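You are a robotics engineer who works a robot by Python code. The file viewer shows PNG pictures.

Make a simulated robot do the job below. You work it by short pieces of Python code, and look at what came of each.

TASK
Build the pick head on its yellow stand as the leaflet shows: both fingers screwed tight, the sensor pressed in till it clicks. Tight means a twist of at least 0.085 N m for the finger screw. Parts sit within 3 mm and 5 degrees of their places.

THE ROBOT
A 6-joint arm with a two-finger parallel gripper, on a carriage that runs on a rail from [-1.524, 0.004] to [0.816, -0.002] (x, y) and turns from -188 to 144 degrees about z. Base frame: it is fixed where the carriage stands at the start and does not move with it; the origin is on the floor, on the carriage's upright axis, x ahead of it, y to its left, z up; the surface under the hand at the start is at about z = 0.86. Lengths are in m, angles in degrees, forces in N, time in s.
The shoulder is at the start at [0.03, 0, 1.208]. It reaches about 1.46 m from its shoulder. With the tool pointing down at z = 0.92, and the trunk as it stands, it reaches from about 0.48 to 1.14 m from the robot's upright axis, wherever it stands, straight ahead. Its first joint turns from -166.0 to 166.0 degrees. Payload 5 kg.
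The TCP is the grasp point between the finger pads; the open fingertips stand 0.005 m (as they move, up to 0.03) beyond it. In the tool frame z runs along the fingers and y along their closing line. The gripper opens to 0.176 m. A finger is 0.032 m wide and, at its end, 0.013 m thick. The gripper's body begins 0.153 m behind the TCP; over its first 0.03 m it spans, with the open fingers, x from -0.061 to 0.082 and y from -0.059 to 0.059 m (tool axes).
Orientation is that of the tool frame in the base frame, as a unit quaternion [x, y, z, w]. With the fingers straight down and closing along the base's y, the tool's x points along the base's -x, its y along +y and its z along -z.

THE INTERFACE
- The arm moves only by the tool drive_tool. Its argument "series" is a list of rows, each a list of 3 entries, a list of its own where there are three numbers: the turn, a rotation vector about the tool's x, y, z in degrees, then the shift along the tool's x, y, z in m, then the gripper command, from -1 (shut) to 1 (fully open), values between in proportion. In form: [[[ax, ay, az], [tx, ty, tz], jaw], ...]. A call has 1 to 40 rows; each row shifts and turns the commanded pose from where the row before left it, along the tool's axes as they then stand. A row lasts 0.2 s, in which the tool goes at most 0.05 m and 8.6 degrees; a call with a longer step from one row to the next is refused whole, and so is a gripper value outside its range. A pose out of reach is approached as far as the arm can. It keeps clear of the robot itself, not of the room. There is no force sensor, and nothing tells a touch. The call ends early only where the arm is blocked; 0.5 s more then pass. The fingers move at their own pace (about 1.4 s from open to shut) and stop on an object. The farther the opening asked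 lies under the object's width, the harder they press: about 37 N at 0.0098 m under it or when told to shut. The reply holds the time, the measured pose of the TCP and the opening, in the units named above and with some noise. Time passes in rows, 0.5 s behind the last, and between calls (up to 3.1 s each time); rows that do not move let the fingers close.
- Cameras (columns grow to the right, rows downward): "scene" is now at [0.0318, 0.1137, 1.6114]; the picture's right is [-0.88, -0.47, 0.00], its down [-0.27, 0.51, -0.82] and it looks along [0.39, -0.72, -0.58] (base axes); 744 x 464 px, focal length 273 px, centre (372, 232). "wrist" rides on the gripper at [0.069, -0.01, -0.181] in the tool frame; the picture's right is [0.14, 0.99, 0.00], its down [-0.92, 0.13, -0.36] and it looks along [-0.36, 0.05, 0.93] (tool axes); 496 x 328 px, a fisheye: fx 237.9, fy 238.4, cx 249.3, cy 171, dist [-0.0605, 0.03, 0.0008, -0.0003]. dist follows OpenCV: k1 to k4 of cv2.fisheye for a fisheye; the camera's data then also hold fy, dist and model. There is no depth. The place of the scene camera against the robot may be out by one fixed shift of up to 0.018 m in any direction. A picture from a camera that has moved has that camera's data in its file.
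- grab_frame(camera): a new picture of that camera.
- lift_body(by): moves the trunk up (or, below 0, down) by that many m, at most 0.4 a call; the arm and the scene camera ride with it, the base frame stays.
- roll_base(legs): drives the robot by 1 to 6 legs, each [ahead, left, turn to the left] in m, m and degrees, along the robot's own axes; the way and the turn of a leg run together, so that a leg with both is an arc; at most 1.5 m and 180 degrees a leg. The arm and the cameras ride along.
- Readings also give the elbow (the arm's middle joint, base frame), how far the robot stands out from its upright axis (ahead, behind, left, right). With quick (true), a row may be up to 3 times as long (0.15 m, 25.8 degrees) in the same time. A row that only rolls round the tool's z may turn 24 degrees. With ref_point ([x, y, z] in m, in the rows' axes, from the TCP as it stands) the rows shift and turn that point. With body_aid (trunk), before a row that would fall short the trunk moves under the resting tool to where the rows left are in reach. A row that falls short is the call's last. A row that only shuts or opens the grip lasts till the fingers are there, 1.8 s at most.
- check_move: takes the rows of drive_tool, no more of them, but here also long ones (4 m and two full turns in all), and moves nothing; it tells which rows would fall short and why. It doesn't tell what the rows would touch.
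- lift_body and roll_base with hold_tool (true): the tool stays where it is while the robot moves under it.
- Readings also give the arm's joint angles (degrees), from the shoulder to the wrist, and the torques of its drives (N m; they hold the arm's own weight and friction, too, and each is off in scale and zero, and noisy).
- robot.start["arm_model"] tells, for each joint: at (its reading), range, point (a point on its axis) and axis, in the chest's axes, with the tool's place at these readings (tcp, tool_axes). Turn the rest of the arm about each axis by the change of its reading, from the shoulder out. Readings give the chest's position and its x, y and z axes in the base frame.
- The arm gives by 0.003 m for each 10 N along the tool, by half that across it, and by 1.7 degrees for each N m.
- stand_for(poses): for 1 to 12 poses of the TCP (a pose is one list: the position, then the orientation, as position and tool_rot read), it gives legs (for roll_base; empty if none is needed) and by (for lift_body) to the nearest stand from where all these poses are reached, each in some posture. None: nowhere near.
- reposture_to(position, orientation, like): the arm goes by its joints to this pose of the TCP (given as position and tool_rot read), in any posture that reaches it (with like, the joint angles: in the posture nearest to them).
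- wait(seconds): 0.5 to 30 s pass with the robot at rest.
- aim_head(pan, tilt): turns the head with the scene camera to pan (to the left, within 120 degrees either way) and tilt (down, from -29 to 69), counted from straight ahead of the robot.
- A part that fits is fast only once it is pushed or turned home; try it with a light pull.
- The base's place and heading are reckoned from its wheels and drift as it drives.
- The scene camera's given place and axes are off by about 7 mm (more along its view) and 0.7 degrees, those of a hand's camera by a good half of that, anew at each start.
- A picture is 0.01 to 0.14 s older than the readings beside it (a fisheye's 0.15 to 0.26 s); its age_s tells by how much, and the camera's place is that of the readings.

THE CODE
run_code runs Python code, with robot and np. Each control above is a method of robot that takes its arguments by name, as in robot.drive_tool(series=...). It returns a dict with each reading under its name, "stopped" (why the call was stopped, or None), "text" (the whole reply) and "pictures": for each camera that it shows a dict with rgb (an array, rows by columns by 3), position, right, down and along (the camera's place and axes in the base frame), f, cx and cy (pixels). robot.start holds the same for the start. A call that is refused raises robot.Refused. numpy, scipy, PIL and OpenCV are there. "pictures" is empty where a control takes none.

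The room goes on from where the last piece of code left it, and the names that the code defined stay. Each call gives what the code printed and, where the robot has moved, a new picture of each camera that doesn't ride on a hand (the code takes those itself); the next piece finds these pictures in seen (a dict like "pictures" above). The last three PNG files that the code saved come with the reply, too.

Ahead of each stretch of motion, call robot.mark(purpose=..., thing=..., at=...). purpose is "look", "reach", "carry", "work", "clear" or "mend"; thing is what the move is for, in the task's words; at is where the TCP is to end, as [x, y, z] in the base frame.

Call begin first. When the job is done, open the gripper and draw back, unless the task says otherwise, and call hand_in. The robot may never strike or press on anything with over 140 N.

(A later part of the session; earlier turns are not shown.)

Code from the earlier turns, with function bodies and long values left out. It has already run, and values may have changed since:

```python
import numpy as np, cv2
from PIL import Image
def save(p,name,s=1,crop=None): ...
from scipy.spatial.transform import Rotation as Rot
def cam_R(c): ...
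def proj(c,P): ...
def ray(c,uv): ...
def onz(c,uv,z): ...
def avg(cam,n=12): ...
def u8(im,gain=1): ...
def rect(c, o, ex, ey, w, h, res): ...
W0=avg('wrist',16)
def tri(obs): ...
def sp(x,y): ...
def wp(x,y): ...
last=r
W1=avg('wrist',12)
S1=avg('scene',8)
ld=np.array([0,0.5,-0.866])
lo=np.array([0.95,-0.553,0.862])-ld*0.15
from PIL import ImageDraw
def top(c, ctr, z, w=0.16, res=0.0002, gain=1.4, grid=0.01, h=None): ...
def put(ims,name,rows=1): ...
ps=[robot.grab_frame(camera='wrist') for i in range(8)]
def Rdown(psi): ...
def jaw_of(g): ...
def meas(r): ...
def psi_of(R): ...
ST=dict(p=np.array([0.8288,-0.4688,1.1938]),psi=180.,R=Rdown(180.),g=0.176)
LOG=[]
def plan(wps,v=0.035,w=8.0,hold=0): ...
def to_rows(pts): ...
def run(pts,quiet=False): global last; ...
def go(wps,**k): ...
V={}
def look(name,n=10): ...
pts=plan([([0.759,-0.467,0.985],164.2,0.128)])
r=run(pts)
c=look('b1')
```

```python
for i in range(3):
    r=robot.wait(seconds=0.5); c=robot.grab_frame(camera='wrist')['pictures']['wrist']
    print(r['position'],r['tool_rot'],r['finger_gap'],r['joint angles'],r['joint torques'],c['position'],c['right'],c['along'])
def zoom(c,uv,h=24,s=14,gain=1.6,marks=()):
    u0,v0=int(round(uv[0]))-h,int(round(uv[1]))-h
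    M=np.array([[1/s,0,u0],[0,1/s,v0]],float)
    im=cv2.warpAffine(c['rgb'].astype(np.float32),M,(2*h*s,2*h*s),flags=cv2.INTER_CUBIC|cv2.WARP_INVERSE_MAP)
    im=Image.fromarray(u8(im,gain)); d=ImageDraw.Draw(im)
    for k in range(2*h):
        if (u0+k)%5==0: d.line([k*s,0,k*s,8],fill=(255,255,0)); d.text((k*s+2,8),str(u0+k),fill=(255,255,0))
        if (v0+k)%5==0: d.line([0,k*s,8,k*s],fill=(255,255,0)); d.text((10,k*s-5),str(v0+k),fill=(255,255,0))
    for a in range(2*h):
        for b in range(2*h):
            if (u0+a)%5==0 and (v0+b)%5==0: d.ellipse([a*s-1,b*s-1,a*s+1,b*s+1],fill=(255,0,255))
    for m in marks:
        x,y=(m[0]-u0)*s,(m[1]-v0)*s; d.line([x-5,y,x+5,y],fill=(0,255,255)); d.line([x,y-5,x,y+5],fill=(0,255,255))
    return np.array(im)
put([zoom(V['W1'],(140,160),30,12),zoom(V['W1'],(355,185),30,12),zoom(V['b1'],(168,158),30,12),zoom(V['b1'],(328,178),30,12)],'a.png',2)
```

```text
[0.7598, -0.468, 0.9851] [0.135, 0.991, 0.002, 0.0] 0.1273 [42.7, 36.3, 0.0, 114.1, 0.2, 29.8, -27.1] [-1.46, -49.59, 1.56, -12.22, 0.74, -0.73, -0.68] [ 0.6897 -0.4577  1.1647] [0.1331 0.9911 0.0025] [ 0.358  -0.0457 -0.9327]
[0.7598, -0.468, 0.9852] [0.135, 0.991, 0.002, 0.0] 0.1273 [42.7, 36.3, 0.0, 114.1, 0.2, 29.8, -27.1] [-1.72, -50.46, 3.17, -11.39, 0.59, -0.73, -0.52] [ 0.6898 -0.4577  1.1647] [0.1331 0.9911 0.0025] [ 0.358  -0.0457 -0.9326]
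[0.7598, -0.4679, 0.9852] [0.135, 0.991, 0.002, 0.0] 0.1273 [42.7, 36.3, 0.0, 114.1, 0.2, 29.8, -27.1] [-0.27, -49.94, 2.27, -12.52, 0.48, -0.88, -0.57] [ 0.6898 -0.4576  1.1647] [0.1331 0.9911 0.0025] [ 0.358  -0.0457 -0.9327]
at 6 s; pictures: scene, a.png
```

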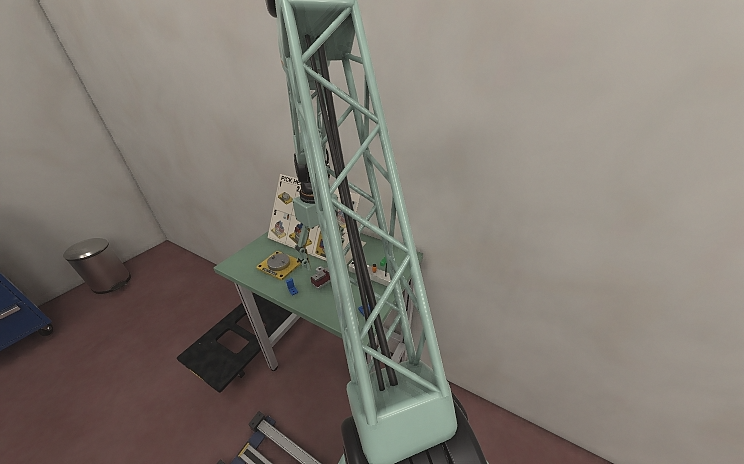

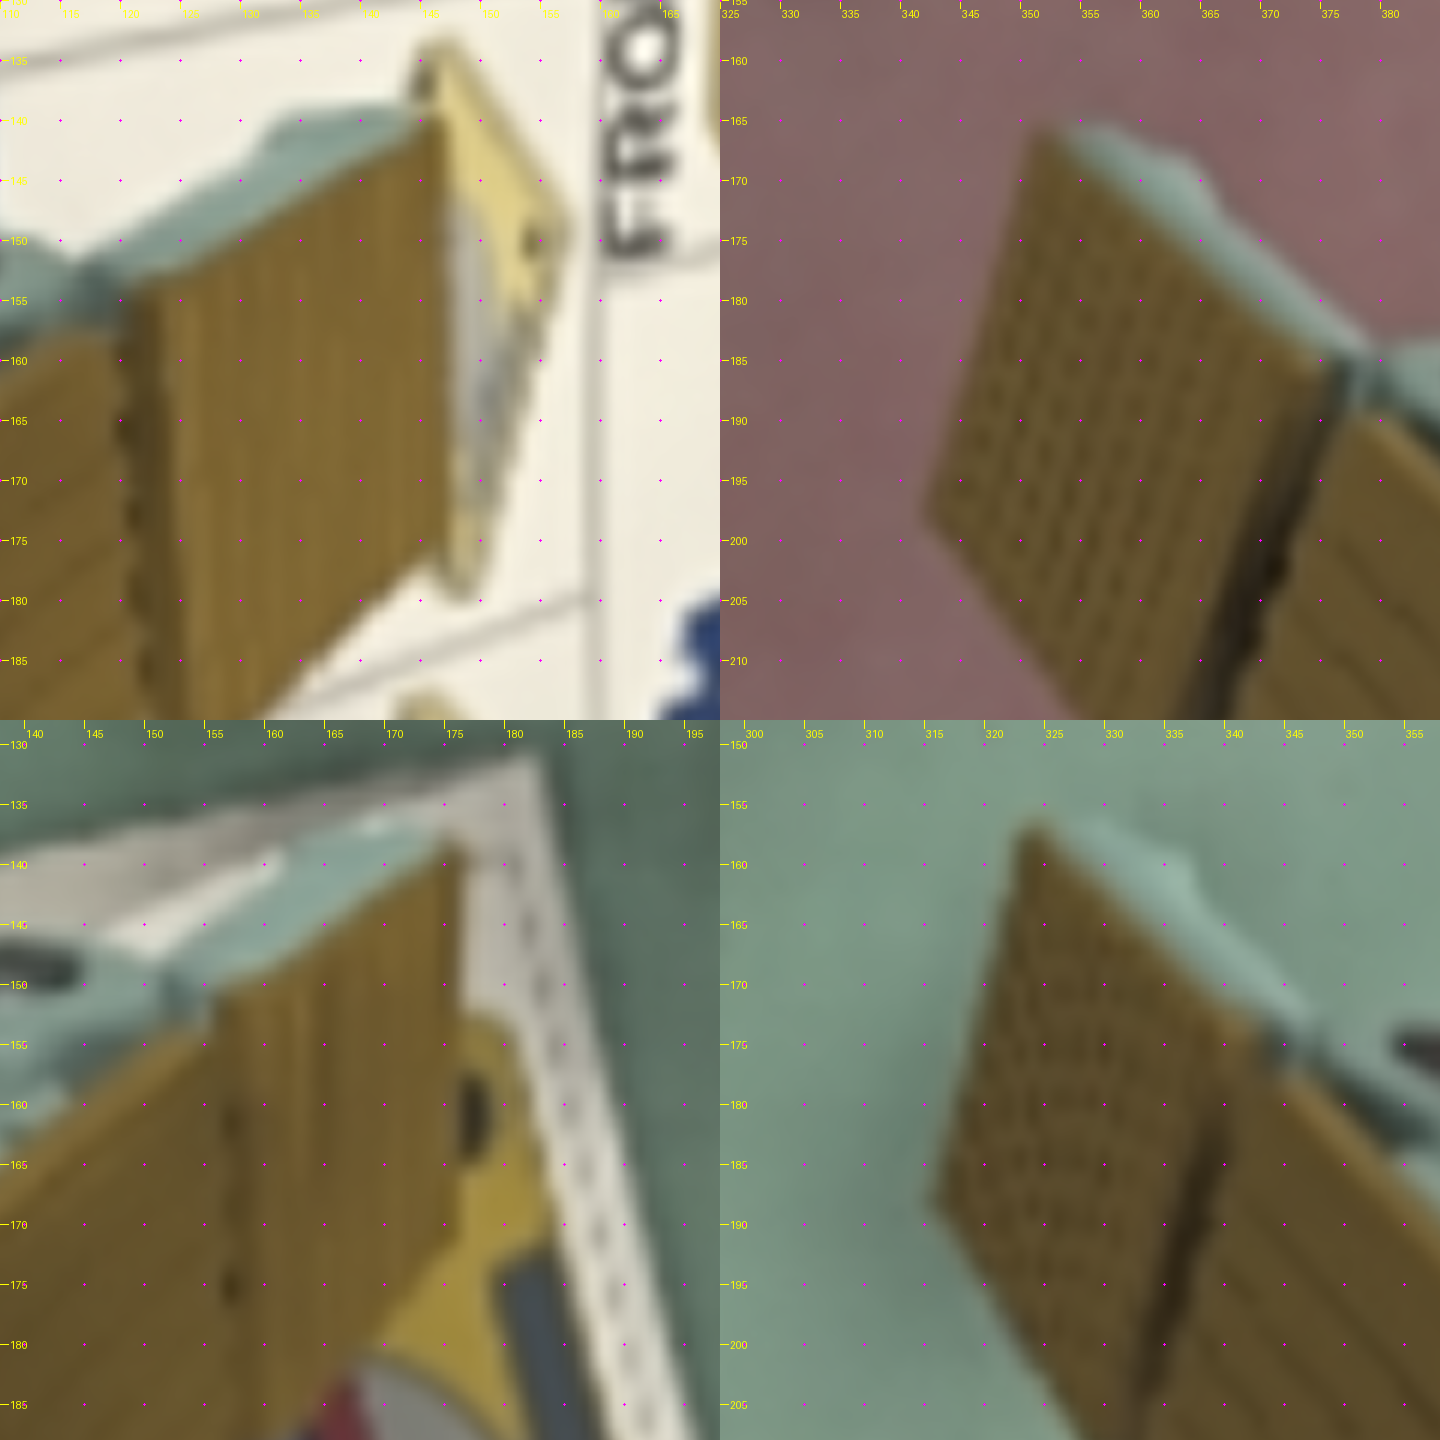

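```python
Rtc=np.mean([c['tR'].T@cam_R(c) for c in V.values()],0); U,S_,Vt=np.linalg.svd(Rtc); Rtc=U@Vt
ttc=np.array([0.0697,-0.0082,-0.1798])
def toolcam(c=None,R=None,t=None):
    R=Rtc if R is None else R; t=ttc if t is None else t
    d={k:W0[k] for k in ('f','fy','cx','cy','dist','model')}; d.update(position=t,right=R[:,0],down=R[:,1],along=R[:,2])
    if c is not None: d['rgb']=c['rgb']
    return d
TC=toolcam()
PADS=[(0.1756,[(147.2,139.2),(147.5,175.3),(351,164.8),(341.7,197.8)]),(0.1273,[(176.5,137.3),(176.3,171.3),(323,156),(315.2,188.2)])]
from scipy.optimize import brentq,least_squares
for g,uv in PADS:
    f=lambda z:(onz(TC,uv[2],z)[1]+onz(TC,uv[3],z)[1]-onz(TC,uv[0],z)[1]-onz(TC,uv[1],z)[1])/2-g
    z=brentq(f,-0.05,0.1); print(g,z,[(onz(TC,a,z)*1000).round(1)[:2].tolist() for a in uv])
def blob(c,P,r=0.003,dark=True,it=4,res=0.0001,k=1.7):
    """centre of a round dark mark near P on its horizontal plane; returns pixel and point"""
    P=np.array(P,float)
    for i in range(it):
        w=2*r*(k+0.5); im=rect(c,P,[1,0,0],[0,1,0],w,w,res).mean(2); n=im.shape[0]
        a=(np.arange(n)-n/2)*res; X,Y=np.meshgrid(a,a); rr=np.hypot(X,Y)
        ring=(rr>k*r)&(rr<(k+0.45)*r)
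        A=np.c_[np.ones(ring.sum()),X[ring],Y[ring]]; co=np.linalg.lstsq(A,im[ring],rcond=None)[0]
        bg=co[0]+co[1]*X+co[2]*Y if i>0 else np.full_like(X,np.median(im[ring]))
        d=(1-im/bg)*(1 if dark else -1); d[rr>k*r]=0
        m=np.percentile(d[rr<k*r],95); wt=np.clip((d-0.3*m)/(0.4*m),0,1)
        P[0]+=(wt*X).sum()/wt.sum(); P[1]+=(wt*Y).sum()/wt.sum()
    return proj(c,P),P,np.sqrt(wt.sum()/np.pi)*res
LM={'bh1':([0.7695,-0.4285,0.904],0.0025),'bh2':([0.7475,-0.5063,0.904],0.0025),'bs':([0.792,-0.4765,0.892],0.005),
 's1':([0.917,-0.392,0.872],0.0045),'s2':([1.033,-0.391,0.872],0.0045),'s3':([1.033,-0.486,0.872],0.0045),'s4':([0.917,-0.488,0.872],0.0045),'r1':([0.703,-0.571,0.89],0.0045),'r0':([0.528,-0.571,0.89],0.0045)}
OBS={}
def inview(c,P):
    uv=proj(c,P); return 6<uv[0]<490 and 6<uv[1]<305 and (np.asarray(P)-c['position'])@c['along']>0
for n,(P,r) in LM.items():
    ob=[]
    for vn,c in V.items():
        if inview(c,P):
            uv,Q,rad=blob(c,P,r,it=6); OBS[vn,n]=uv; ob.append((c,uv)); print('  ',n,vn,uv.round(1),(Q*1000).round(1),round(rad*1000,2))
    if len(ob)>1:
        Q,e=tri(ob); print(n,(Q*1000).round(1),e)
put([top(V['b1'],[0.765,-0.465],0.904,0.13),top(V['b1'],[0.67,-0.57],0.89,0.13)],'a.png')
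```

```text
0.1756 0.0007329877071913932 [[16.8, -87.5], [-16.2, -87.5], [18.0, 87.8], [-14.2, 88.3]]
0.1273 0.011295841681775123 [[18.1, -64.0], [-13.1, -63.0], [18.8, 63.7], [-12.4, 63.9]]
   bh1 W0 [257.5 193.4] [ 769.7 -427.7  904. ] 2.96
   bh1 W1 [273.1  91.8] [ 769.7 -428.9  904. ] 2.75
   bh1 b1 [284.  148.7] [ 768.1 -427.3  904. ] 2.88
bh1 [ 769.3 -427.9  903.4] [[-0.1, -0.3], [0.5, -0.1], [-0.5, 0.9]]
   bh2 W0 [223.6 179.8] [ 747.5 -505.1  904. ] 2.8
   bh2 W1 [235.6  75.6] [ 747.8 -505.9  904. ] 2.8
   bh2 b1 [213.8 139. ] [ 745.9 -505.1  904. ] 2.63
bh2 [ 747.3 -505.5  903. ] [[-0.1, -0.3], [0.3, -0.2], [-0.0, 1.0]]
   bs W0 [234.9 197.3] [ 792.6 -476.   892. ] 5.12
   bs W1 [247.3  99.1] [ 792.7 -476.7  892. ] 5.67
   bs b1 [245.1 169.1] [ 791.3 -475.7  892. ] 5.74
bs [ 792.6 -476.2  890.7] [[-0.1, -0.3], [0.3, -0.1], [-0.2, 0.7]]
   s1 W0 [262.3 238.1] [ 914.7 -391.2  872. ] 5.13
   s1 W1 [277.1 159.5] [ 917.2 -392.3  872. ] 5.4
   s1 b1 [311.  231.2] [ 914.  -390.4  872. ] 5.75
s1 [ 919.  -390.2  865.9] [[0.0, -0.1], [0.5, 0.0], [-0.7, 0.3]]
   s2 W0 [255.6 268.5] [1031.1 -390.7  872. ] 5.26
   s2 W1 [268.7 204.7] [1033.1 -391.3  872. ] 5.22
   s2 b1 [309.7 279.8] [1030.2 -390.1  872. ] 5.71
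s2 [1035.6 -389.8  867.3] [[0.0, -0.0], [0.3, 0.0], [-0.4, 0.1]]
   s3 W0 [222.9 264.9] [1031.2 -486.6  872. ] 5.29
   s3 W1 [229.2 200. ] [1033.5 -487.6  872. ] 5.17
   s3 b1 [258.2 287. ] [1030.5 -486.   872. ] 5.74
s3 [1036.4 -487.   866.7] [[-0.1, 0.0], [0.3, 0.1], [-0.2, -0.0]]
   s4 W0 [225.9 234.1] [ 915.5 -487.4  872. ] 5.05
   s4 W1 [234.5 153.7] [ 917.2 -488.2  872. ] 5.21
   s4 b1 [249.6 239.8] [ 914.5 -486.7  872. ] 5.76
s4 [ 918.9 -487.6  866.8] [[-0.0, -0.1], [0.3, 0.1], [-0.3, 0.2]]
   r1 W0 [197.  153.3] [ 700.2 -570.2  890. ] 5.08
   r1 W1 [207.4  50.9] [ 701.2 -571.   890. ] 5.41
   r1 b1 [158.2 108.3] [ 699.3 -570.1  890. ] 5.79
r1 [ 700.4 -570.8  888.5] [[-0.2, -0.2], [0.2, -0.3], [0.1, 0.8]]
   r0 W0 [204.6  73.4] [ 528.3 -571.1  890. ] 5.46
at 6 s; pictures: a.png
```

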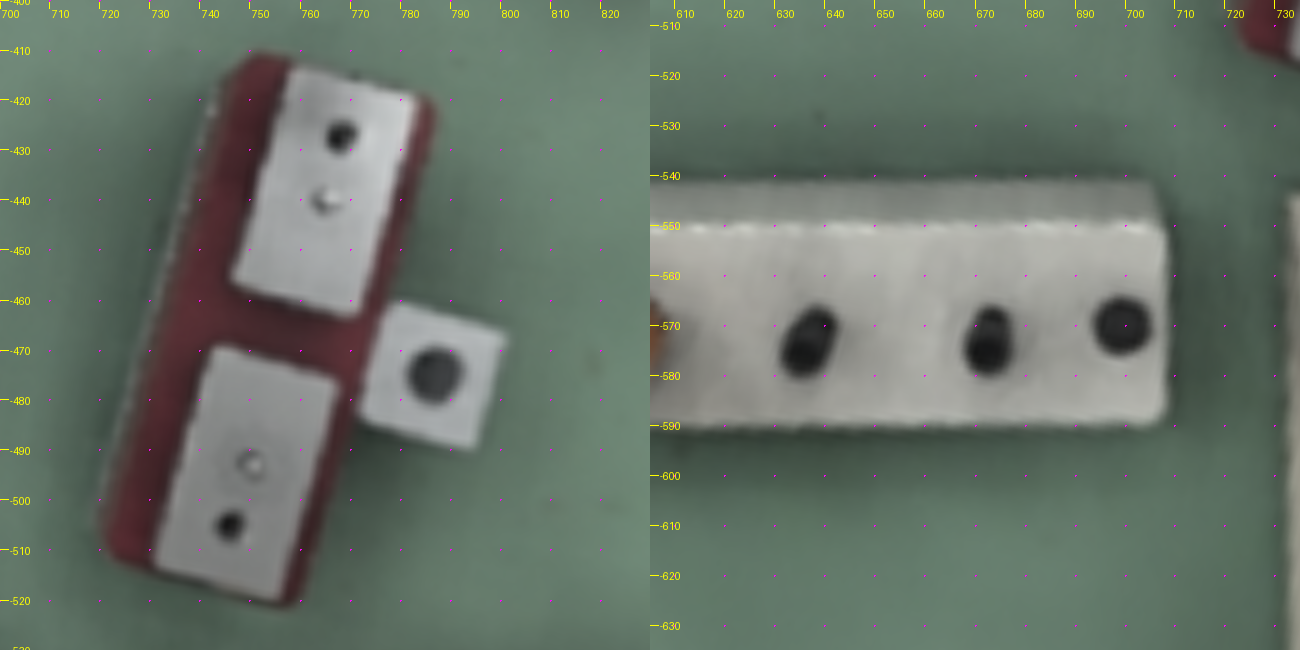

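```python
robot.mark(purpose='reach',thing='red body of the pick head',at=[0.759,-0.4665,0.893])
r=go([([0.759,-0.4665,0.893],163.9,0.128)],v=0.025)
c=look('b2'); save(u8(c['rgb'],1.4),'w.png',3)
print(c['tR'].T@(c['position']-c['tp']), r['chest position'])
for n in ('bh1','bh2','bs'):
    P,rr=LM[n]; uv,Q,rad=blob(c,P,rr,it=6); OBS['b2',n]=uv; print(n,(Q*1000).round(1),rad, (onz(TC,uv,0.893-P[2])*1000).round(1))
```

```text
t 7.9 pos [ 0.7594 -0.4672  0.892 ] err mm [ 0.4 -0.7 -1. ] rot err [-0.1   0.13 -0.11] gap 0.1273 J [42.5, 43.5, 0.0, 115.4, -0.2, 21.1, -26.1] tq [-1.18, -53.85, 1.62, -7.59, 0.55, -0.88, -0.53] stopped None
[ 0.06940528 -0.00810597 -0.18056453] [0.221, -0.0013, 1.208]
bh1 [ 770.4 -426.4  904. ] 0.00312507598083753 [  0.9  41.5 -11. ]
bh2 [ 748.1 -505.2  904. ] 0.0029085731053966114 [  0.7 -40.5 -11. ]
bs [ 793.8 -475.5  892. ] 0.005834863820241647 [-35.1   0.6   1. ]
at 8 s; pictures: scene, w.png
```

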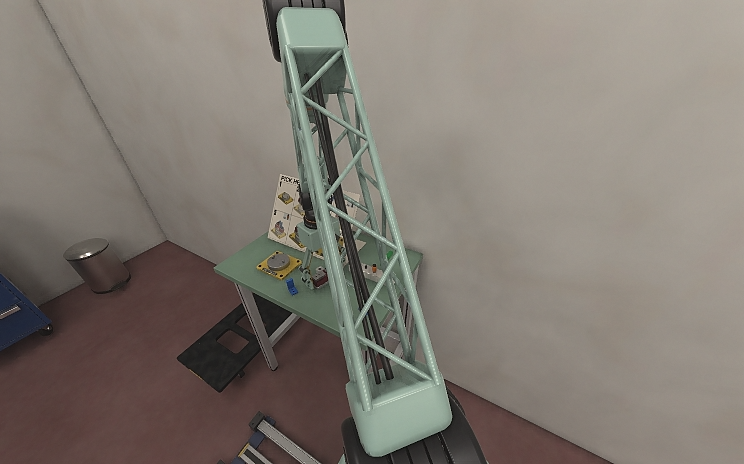

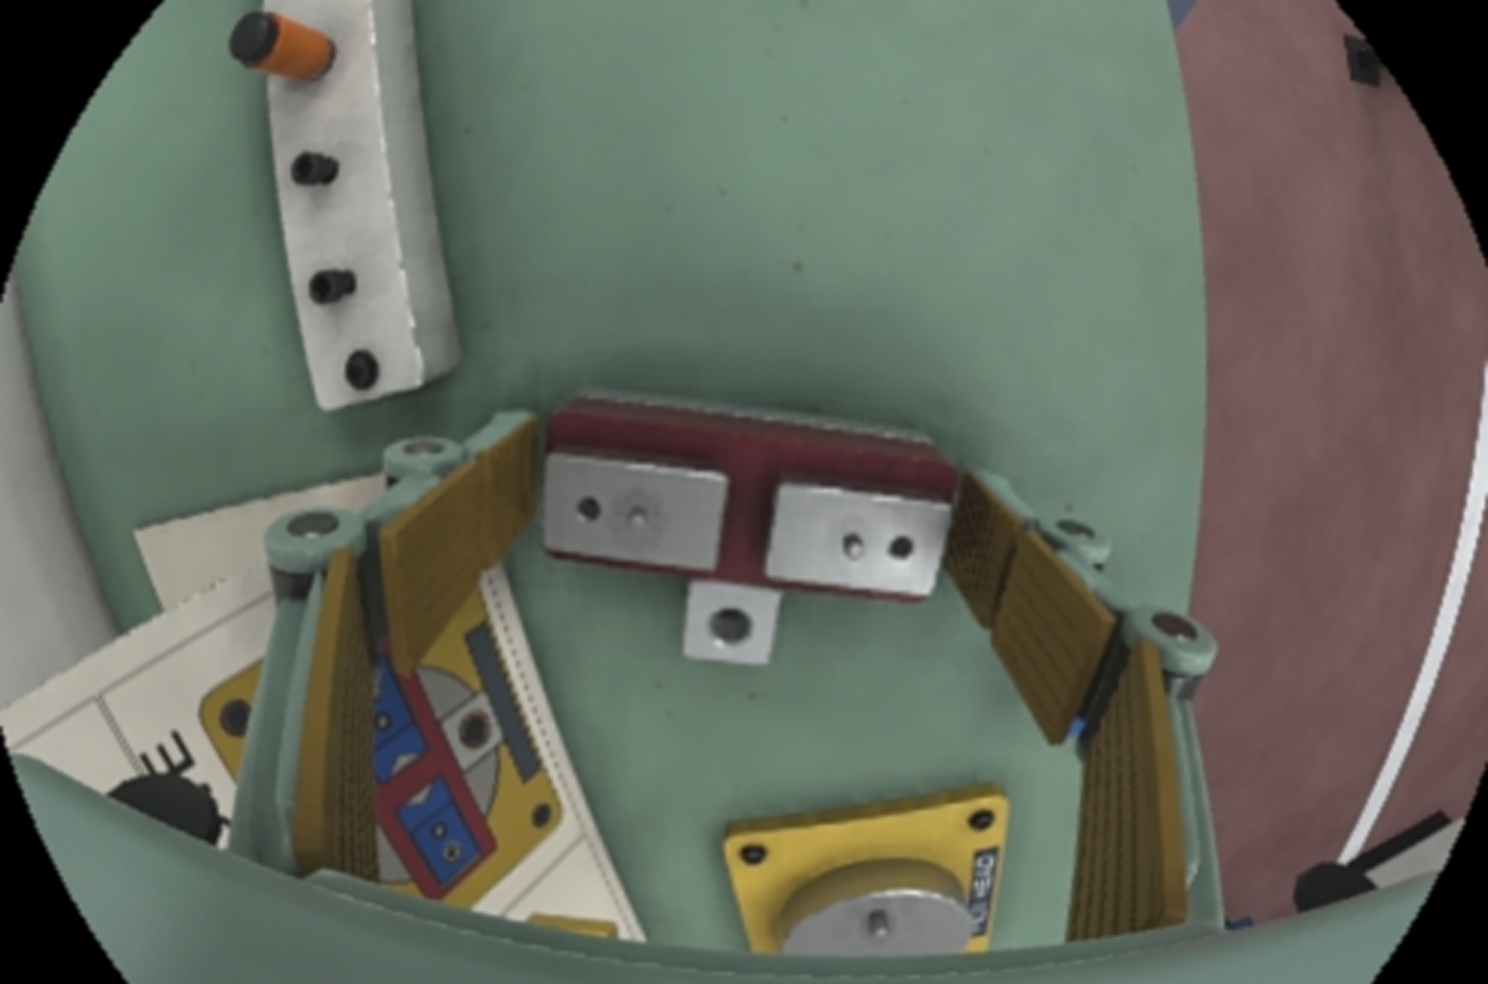

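```python
b2old=V['b2']
c=look('b2')
print(c['position'],b2old['position'],c['age_s'])
for n in ('bh1','bh2','bs'):
    P,rr=LM[n]; uv,Q,rad=blob(c,P,rr,it=6); print(n,uv-OBS['b2',n],(Q*1000).round(1),rad, (onz(TC,uv,0.892-P[2])*1000).round(1)); OBS['b2',n]=uv
put([zoom(V['b2'],(170,158),30,12),zoom(V['b2'],(328,178),30,12),zoom(V['b2'],(205,170),30,12),zoom(V['b2'],(290,180),30,12)],'a.png',2)
```

```text
[ 0.6909 -0.4553  1.0727] [ 0.6909 -0.4553  1.0727] 0.193
bh1 [ 0.00118141 -0.00095736] [ 770.4 -426.4  904. ] 0.0031247340209771177 [  1.3  41.2 -12. ]
bh2 [-2.21098973e-05  2.52117600e-03] [ 748.1 -505.2  904. ] 0.00290884072846979 [  1.1 -40.3 -12. ]
bs [0.00012113 0.00240075] [ 793.8 -475.5  892. ] 0.00583457037935736 [-34.5   0.6   0. ]
at 8 s; pictures: a.png
```

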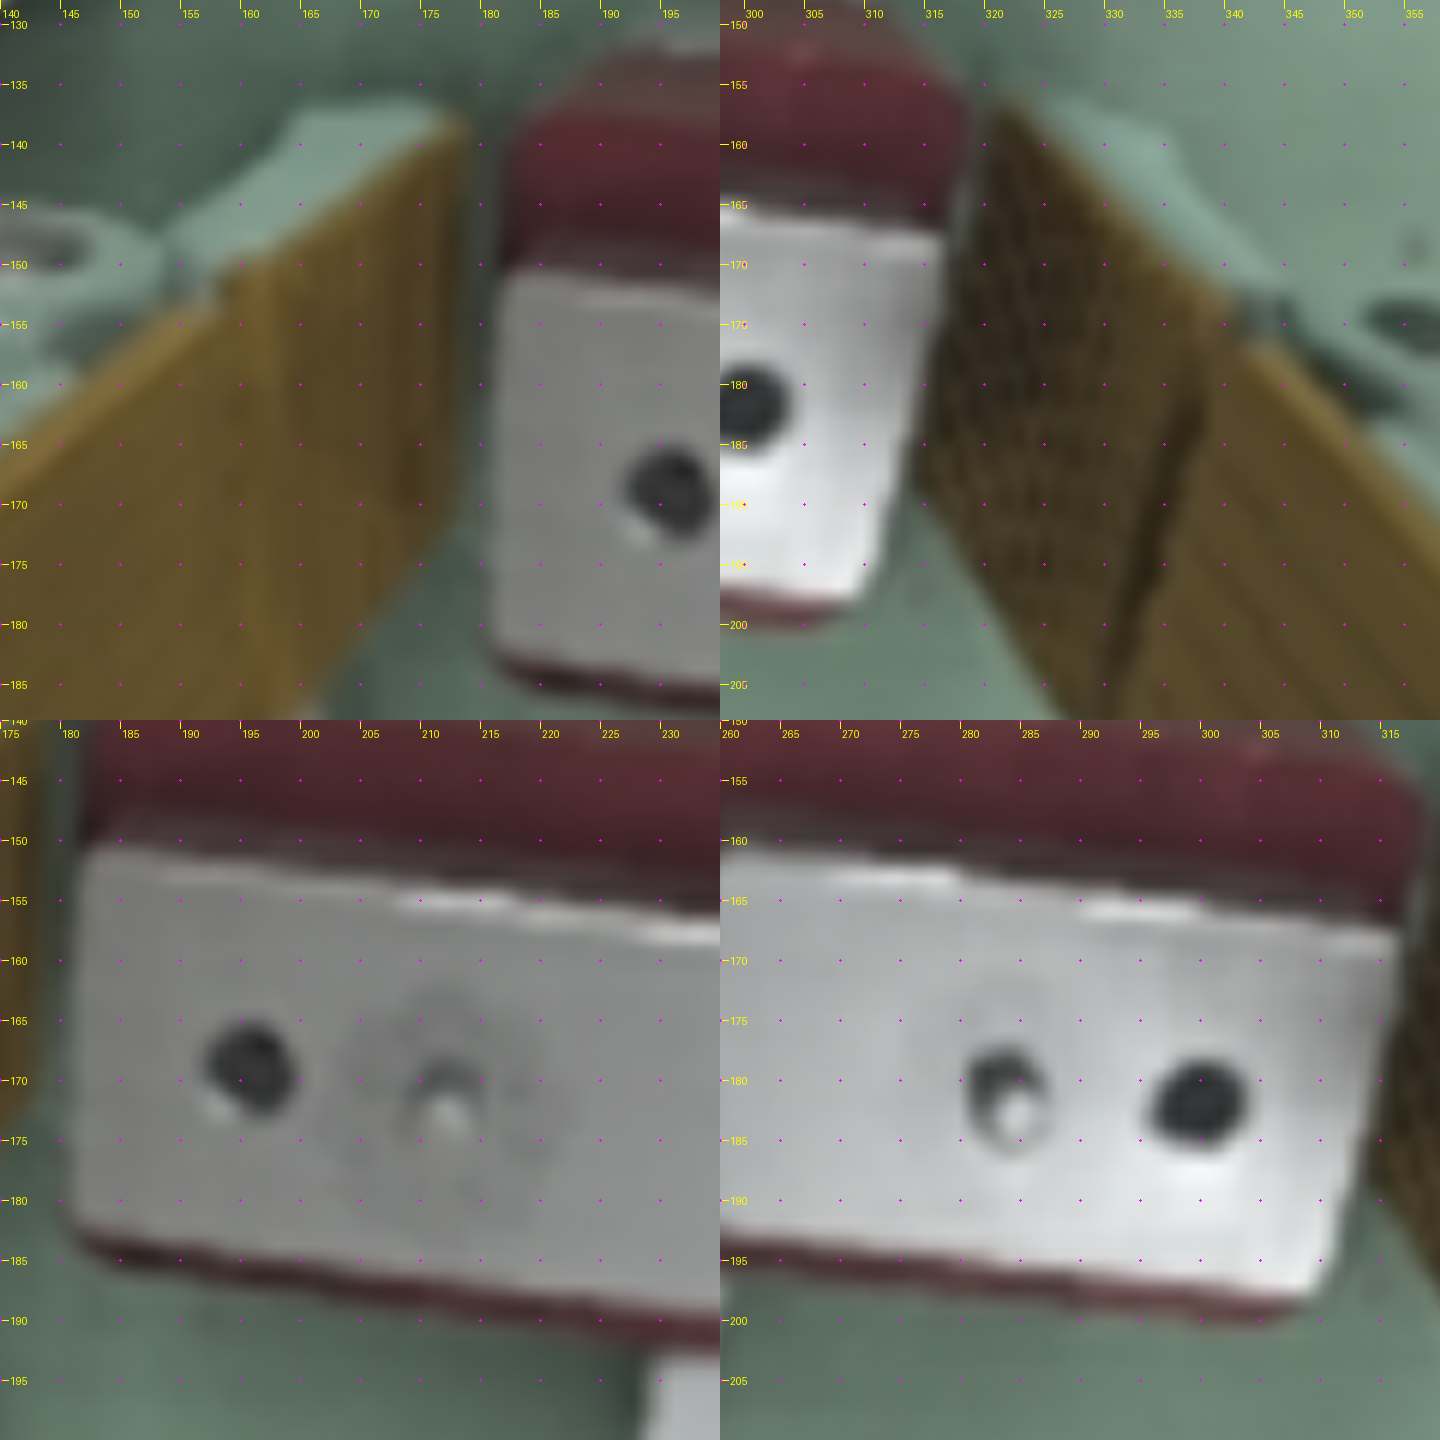

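```python
PADS[1]=(0.1273,[(179,137),(178.2,171.3),(321,155.5),(313.3,187.5)])
def padfit(g,uv):
    f=lambda z:(onz(TC,uv[2],z)[1]+onz(TC,uv[3],z)[1]-onz(TC,uv[0],z)[1]-onz(TC,uv[1],z)[1])/2-g
    z=brentq(f,-0.05,0.1); print(g,round(z*1000,1),[(onz(TC,a,z)*1000).round(1)[:2].tolist() for a in uv])
padfit(*PADS[1])
def grip(g,hold=1,quiet=False): return run([(ST['p'],ST['psi'],g)]*(1+hold),quiet)
r=grip(0.09)
c=look('b3'); save(u8(c['rgb'],1.4),'w.png',3)
for n in ('bh1','bh2','bs'):
    P,rr=LM[n]; uv,Q,rad=blob(c,P,rr,it=6); print(n,uv-OBS['b2',n],(Q*1000).round(1),rad, (onz(TC,uv,0.892-P[2])*1000).round(1)); OBS['b3',n+'_h']=uv
```

```text
0.1273 17.5 [[17.0, -63.5], [-15.5, -62.9], [17.3, 64.0], [-14.5, 64.1]]
t 8.9 pos [ 0.7595 -0.4672  0.8918] err mm [ 0.5 -0.7 -1.2] rot err [-0.1   0.13 -0.11] gap 0.11 J [42.6, 43.5, 0.0, 115.4, -0.2, 21.1, -26.1] tq [-2.69, -52.66, 0.7, -8.02, -0.59, -0.66, -0.3] stopped None
bh1 [0.19224267 0.36717163] [ 770.9 -426.3  904. ] 0.0030790268161210075 [  1.   41.4 -12. ]
bh2 [0.98162264 0.06998778] [ 748.3 -504.4  904. ] 0.0029001737302519212 [  1.2 -39.5 -12. ]
bs [0.66710026 0.11594739] [ 794.  -474.9  892. ] 0.005823923440656009 [-34.5   1.2   0. ]
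at 9 s; pictures: scene, w.png
```

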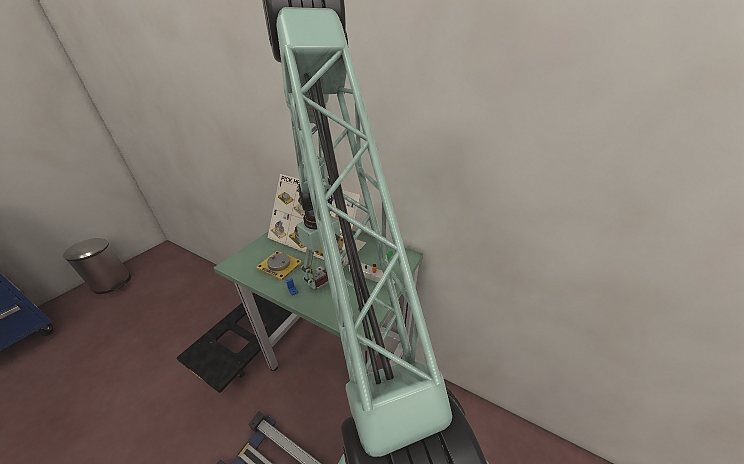

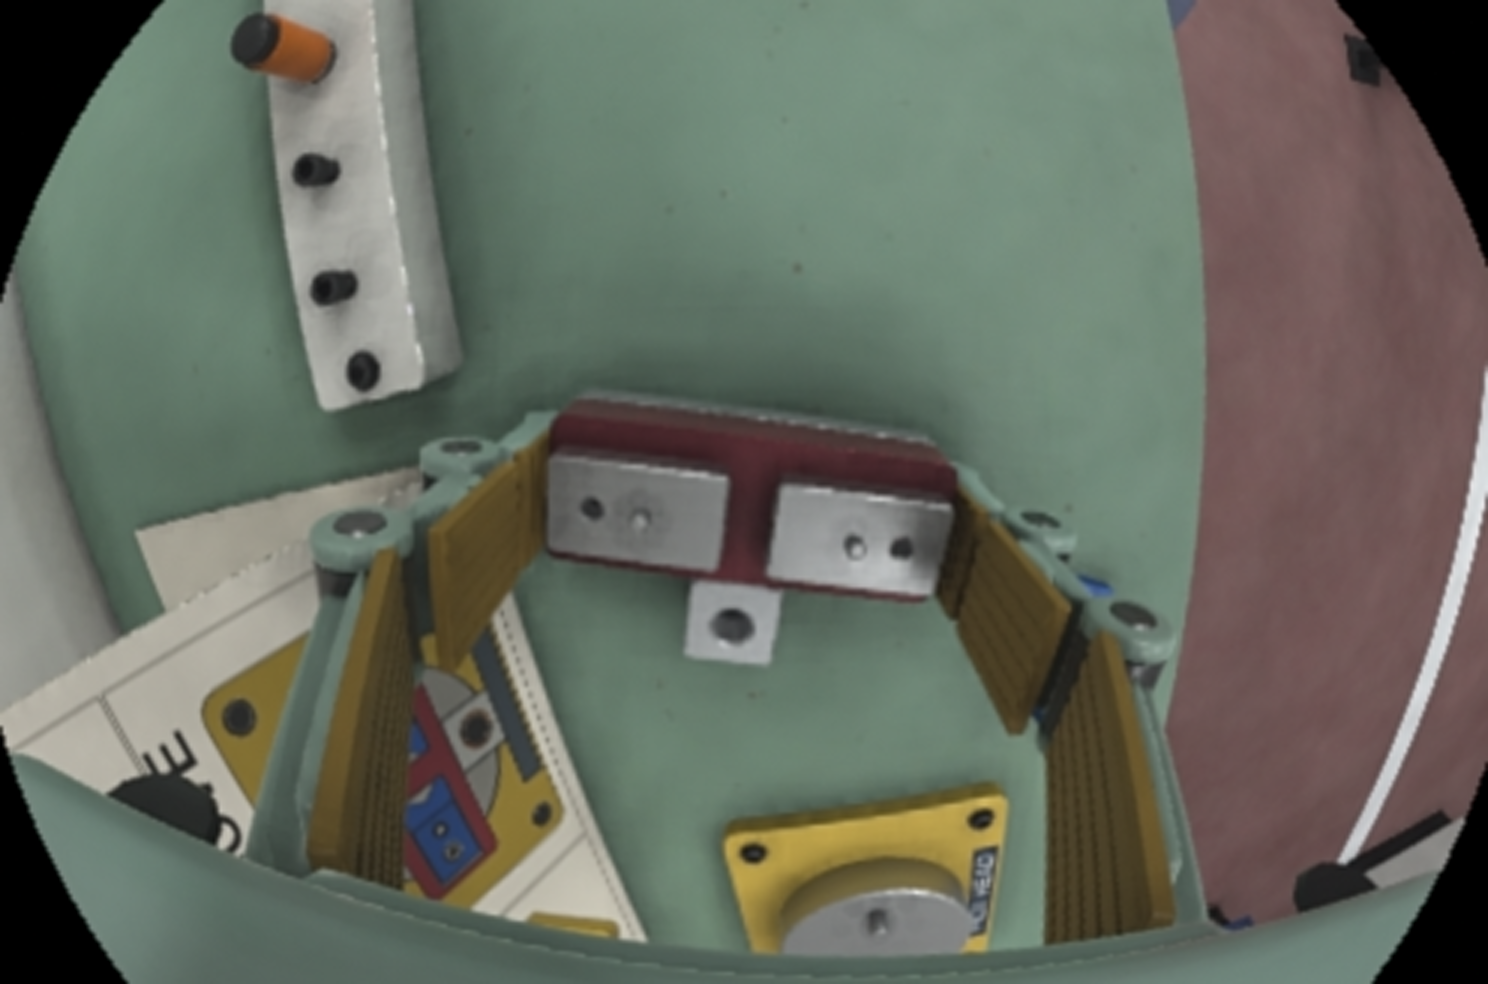

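```python
def arc(p0,p1,p2,a0,a2,g0,g2=None,n=8):
    """quadratic curve as waypoints"""
    g2=g0 if g2 is None else g2; out=[]
    p0,p1,p2=map(lambda a:np.array(a,float),(p0,p1,p2))
    ts=np.linspace(0,1,n+1); P=np.array([(1-t)**2*p0+2*t*(1-t)*p1+t*t*p2 for t in ts])
    s=np.r_[0,np.cumsum(np.linalg.norm(np.diff(P,axis=0),axis=1))]; s/=s[-1]
    return [(P[i],a0+(a2-a0)*s[i],g0+(g2-g0)*s[i]) for i in range(1,n+1)]
p0=ST['p']+[0,0,0.03]
wps=[(p0,ST['psi'],0.09,0.02)]+arc(p0,[0.759,-0.46,1.02],[0.977,-0.432,1.01],ST['psi'],270,0.09)
pts=plan(wps,hold=2); print(len(pts),robot.check_move(series=to_rows(pts))['text'])
robot.mark(purpose='carry',thing='red body onto the flange of the yellow stand',at=[0.977,-0.439,0.917])
r=run(pts)
c=look('b4'); save(u8(c['rgb'],1.4),'w.png',3)
print(c['tR'].T@(c['position']-c['tp']), r['chest position'])
put([top(c,[0.977,-0.44],0.885,0.15,res=0.00015)],'a.png')
```

```text
19 every row is in reach
t 13.0 pos [ 0.9778 -0.4307  1.0101] err mm [0.8 1.3 0.1] rot err [0.24 0.08 0.24] gap 0.0897 J [30.7, 43.8, 0.0, 91.4, 0.0, 44.9, -120.8] tq [-1.19, -58.25, 1.52, -15.03, 0.71, -1.01, -0.64] stopped None
[ 0.06737016 -0.00875674 -0.18129998] [0.2212, -0.0014, 1.208]
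at 13 s; pictures: scene, w.png, a.png
```

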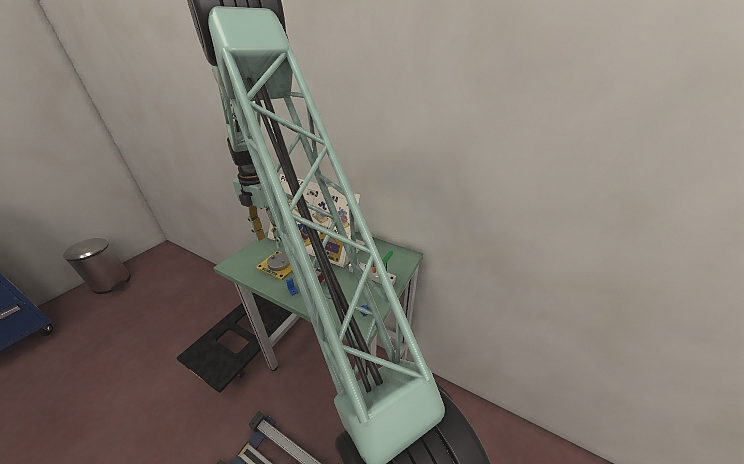

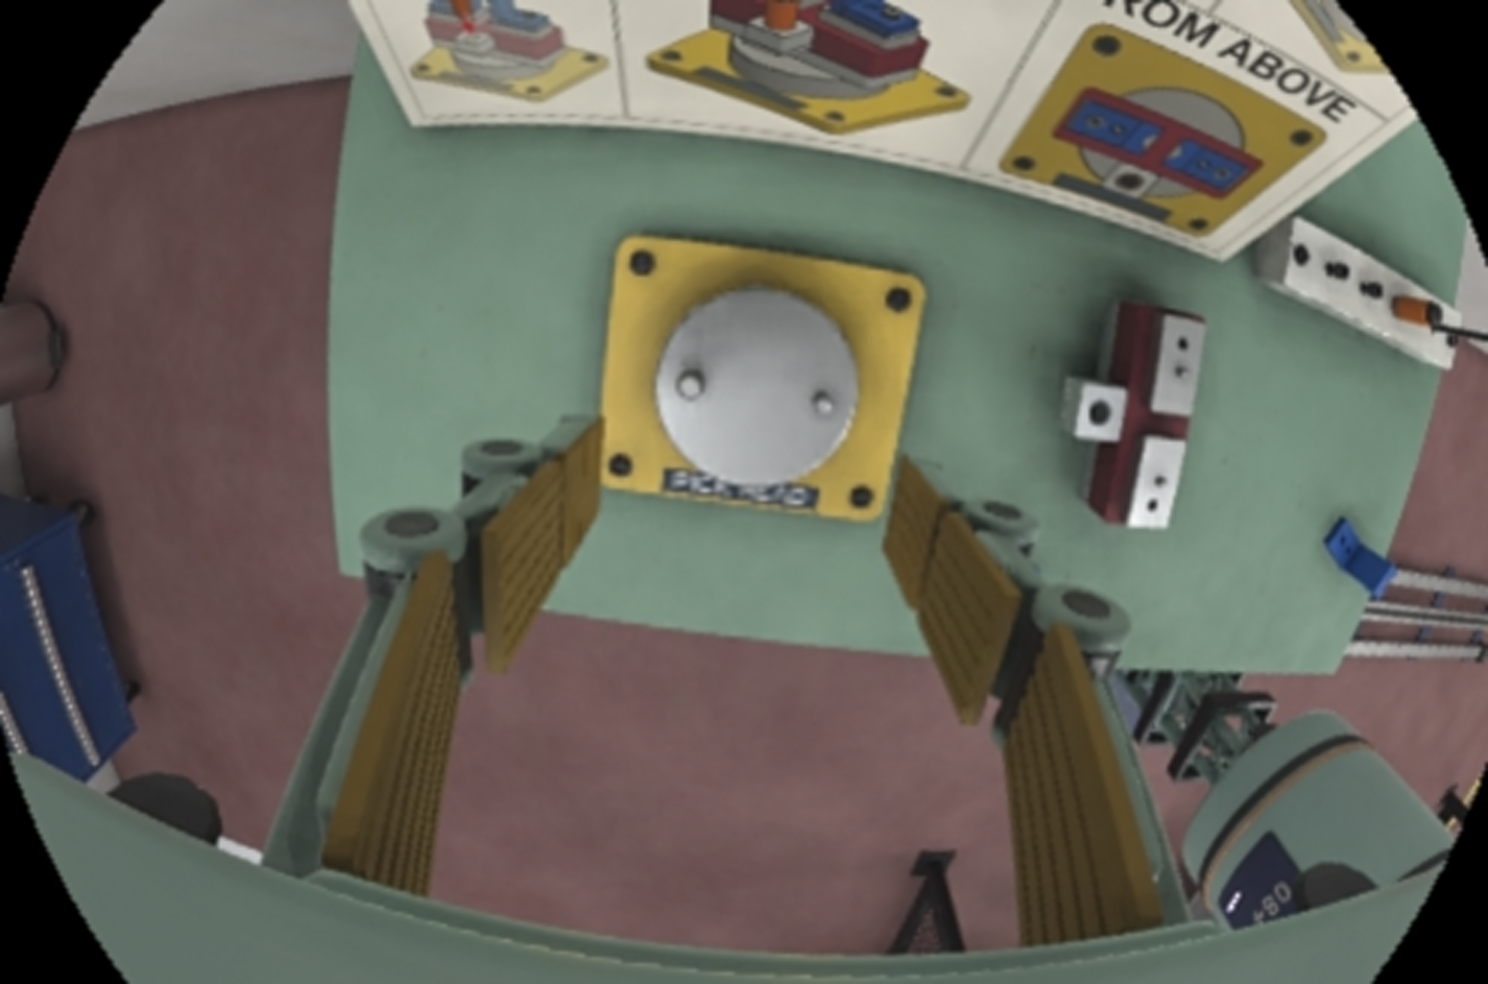

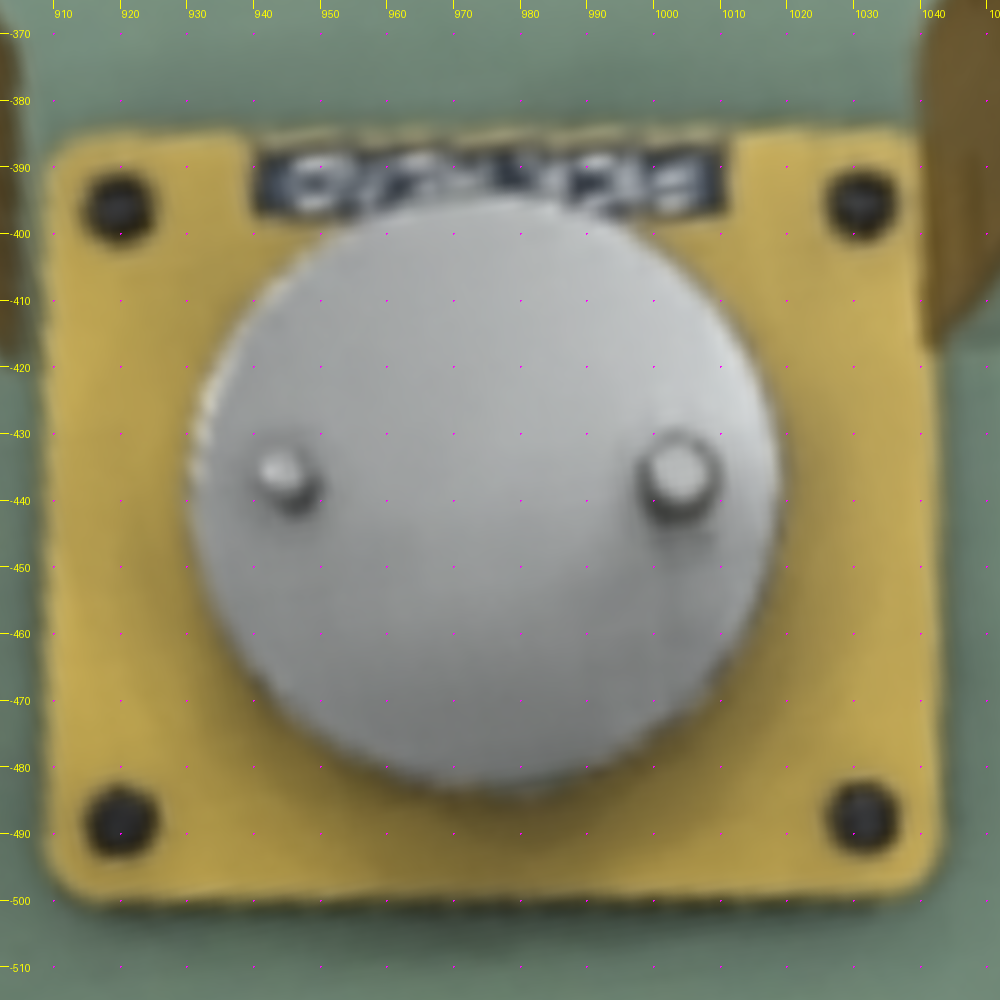

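```python
c=V['b4']
for n in ('bh1','bh2','bs','s1','s2','s3','s4','r1'):
    P,rr=LM[n]; P=np.array(P)
    if n[0]=='s': P[2]=0.867
    uv,Q,rad=blob(c,P,rr,it=6); print(n,uv.round(1),(Q*1000).round(1),round(rad*1000,2))
put([top(c,[0.765,-0.465],0.904,0.15)],'a.png')
put([zoom(V['b3'],(170,165),40,9),zoom(V['b3'],(328,185),40,9),zoom(V['b4'],(380,138),40,9),zoom(V['b4'],(185,165),40,9)],'b.png',2)
print(LOG[-2][1]['text']); print(LOG[-1][1]['text'])
print([x[2] for x in to_rows(pts)])
```

```text
bh1 [386.1 159.8] [ 775.2 -433.9  904. ] 2.71
bh2 [410.8 117.4] [ 748.3 -505.2  904. ] 2.63
bs [382.1 127.1] [ 789.9 -478.1  892. ] 6.36
s1 [286.6 165.2] [ 916.  -390.3  867. ] 5.75
s2 [206.3 154.7] [1033.8 -389.7  867. ] 5.72
s3 [213.6  87.1] [1034.1 -487.1  867. ] 5.9
s4 [299.   99.3] [ 916.2 -487.8  867. ] 5.81
r1 [433.2  84.5] [ 699.8 -571.6  890. ] 5.87
t: 8.9
position: [0.7595, -0.4672, 0.8918]
tool_rot: [0.141, 0.99, -0.001, -0.001]
finger_gap: 0.11
joint angles: [42.6, 43.5, 0.0, 115.4, -0.2, 21.1, -26.1]
joint torques: [-2.69, -52.66, 0.7, -8.02, -0.59, -0.66, -0.3]
elbow: [0.6033, -0.3244, 1.6477]
joints allow a turn about the tool's z of: [200.0, -140.0]
trunk travel left (down, up): [-0.175, 0.175]
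robot x, y, heading: [0.2186, -0.0008, -0.2]
stands out: [0.826, 1.975, 0.343, 0.552]
chest position: [0.2211, -0.0013, 1.208]
chest axes: [[1.0, 0.002, 0.0], [-0.002, 1.0, 0.0], [0.0, 0.0, 1.0]]
head pan, tilt: [-61.7, 35.2]
t: 13.0
position: [0.9778, -0.4307, 1.0101]
tool_rot: [0.709, -0.706, -0.002, -0.001]
finger_gap: 0.0897
joint angles: [30.7, 43.8, 0.0, 91.4, 0.0, 44.9, -120.8]
joint torques: [-1.19, -58.25, 1.52, -15.03, 0.71, -1.01, -0.64]
elbow: [0.6658, -0.245, 1.6442]
joints allow a turn about the tool's z of: [290.0, -50.0]
trunk travel left (down, up): [-0.175, 0.175]
robot x, y, heading: [0.2186, -0.0008, -0.2]
stands out: [0.831, 1.975, 0.343, 0.521]
chest position: [0.2212, -0.0014, 1.208]
chest axes: [[1.0, 0.002, 0.0], [-0.002, 1.0, 0.0], [0.0, 0.0, 1.0]]
head pan, tilt: [-61.7, 35.2]
[0.022727272727272707, 0.022727272727272707, 0.022727272727272707, 0.022727272727272707, 0.022727272727272707, 0.022727272727272707, 0.022727272727272707, 0.022727272727272707, 0.022727272727272707, 0.022727272727272707, 0.022727272727272707, 0.022727272727272707, 0.022727272727272707, 0.022727272727272707, 0.022727272727272707, 0.022727272727272707, 0.022727272727272707, 0.022727272727272707, 0.022727272727272707]
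at 13 s; pictures: a.png, b.png
```

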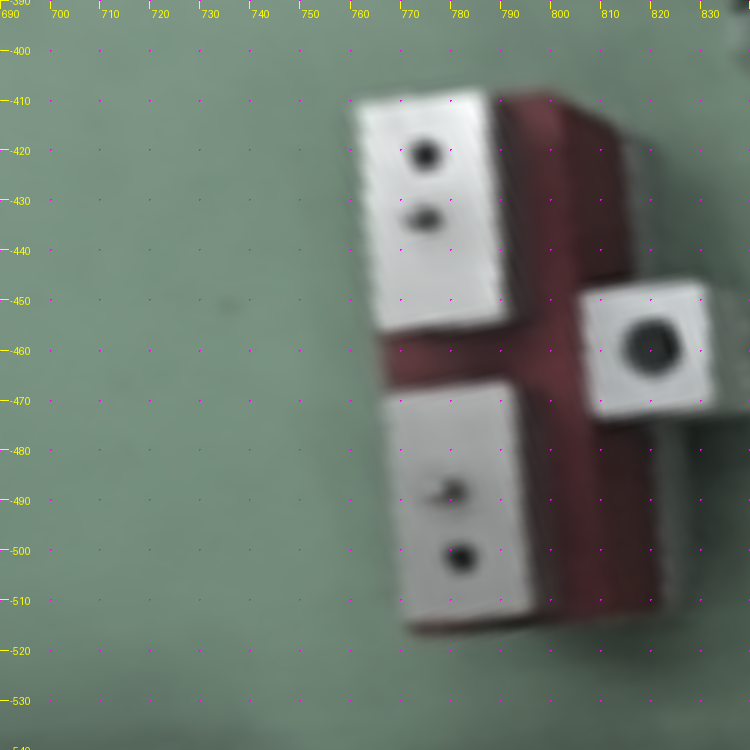

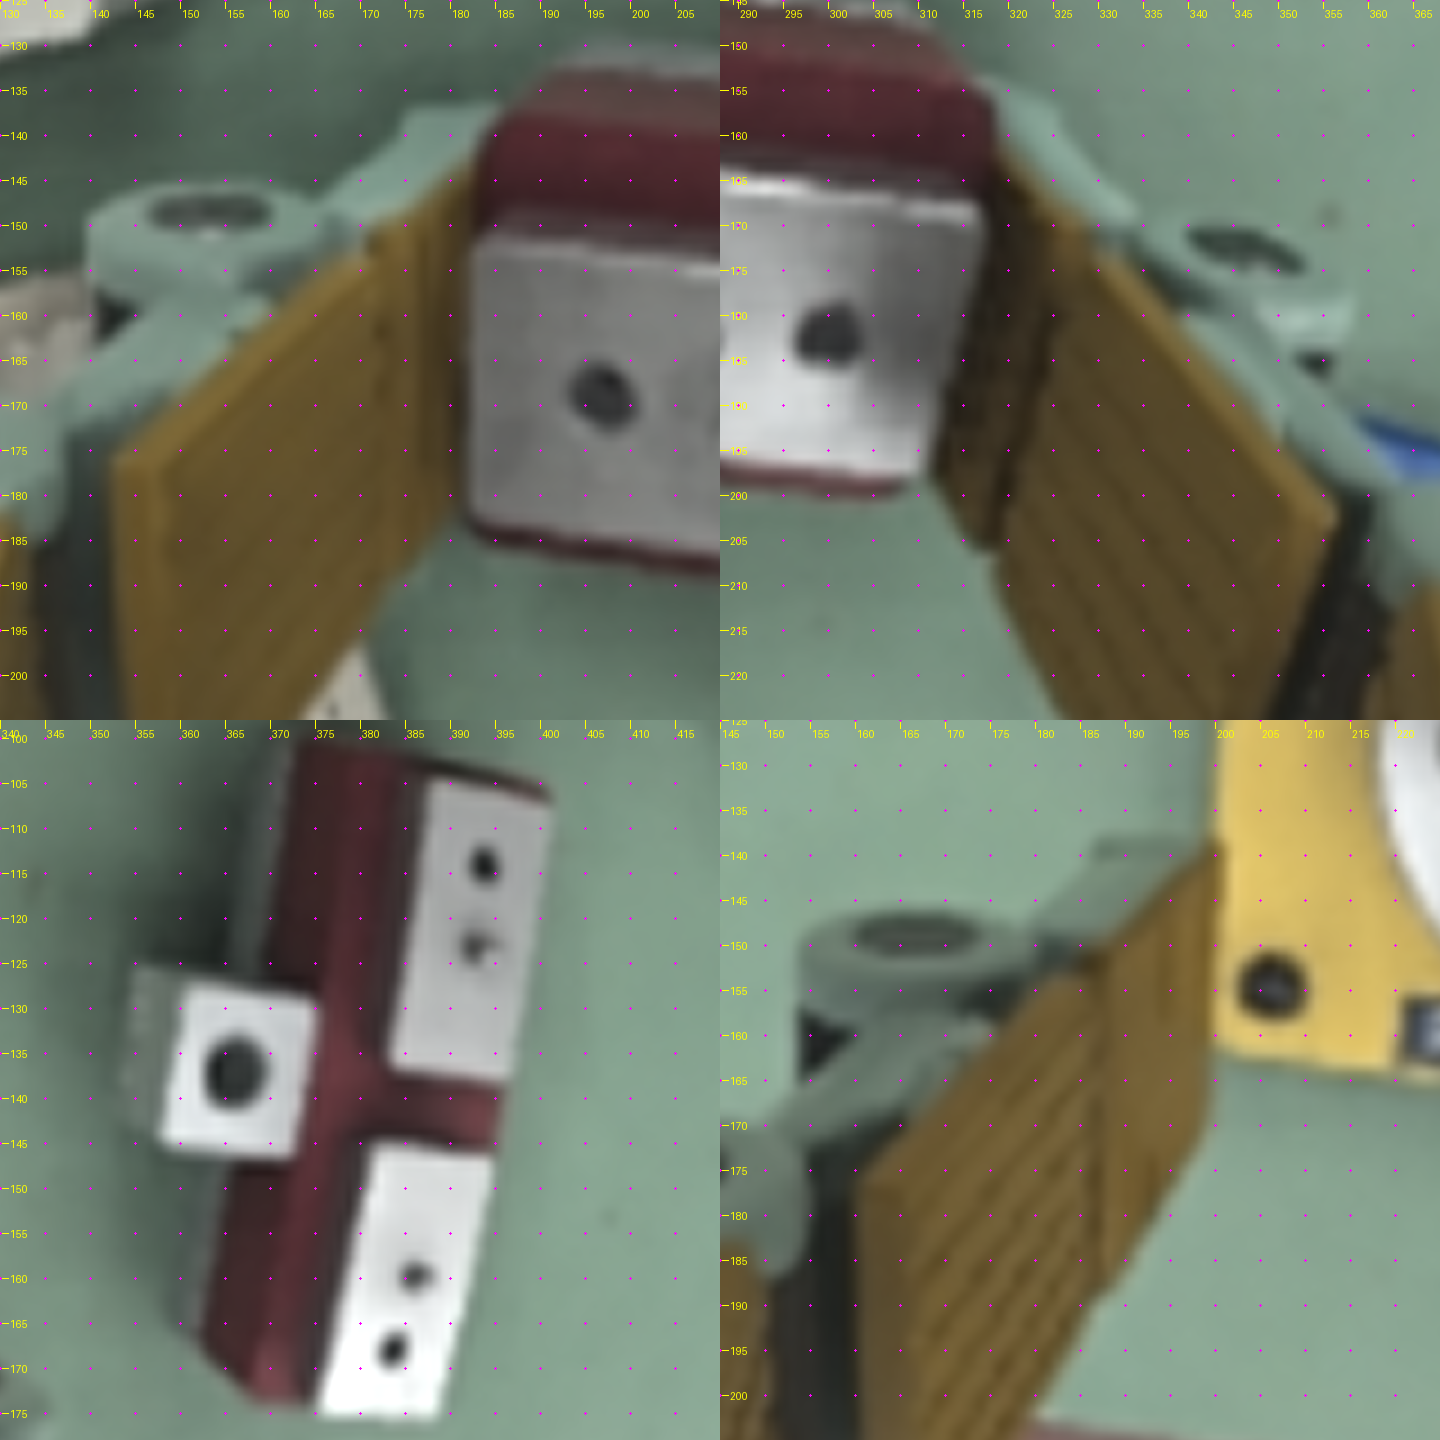

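```python
def side(c,x=0.0172,ctr=(0,-0.02),w=0.24,h=0.14,res=0.0002,gain=1.8):
    tc=toolcam(c)
    im=Image.fromarray(u8(rect(tc,[x,ctr[0],ctr[1]],[0,1,0],[0,0,1],w,h,res),gain)); d=ImageDraw.Draw(im); nx,ny=im.size
    for y in np.arange(-12,13)*0.01:
        u=(y-ctr[0])/res+nx/2; d.text((u+2,2),'%d'%round(y*1000),fill=(255,255,0))
        for z in np.arange(-10,12)*0.01:
            v=(z-ctr[1])/res+ny/2; d.ellipse([u-1,v-1,u+1,v+1],fill=(255,0,255))
    for z in np.arange(-10,12)*0.01: d.text((2,(z-ctr[1])/res+ny/2-5),'%d'%round(z*1000),fill=(255,255,0))
    return np.array(im)
put([side(V[k],ctr=(0,-0.02),h=0.12) for k in ('b2','b3','b4')],'a.png',3)
save(u8(seen['scene']['rgb'],1.3),'s.png',10,(215,170,325,300))
```

```text
at 13 s; pictures: a.png, s.png
```

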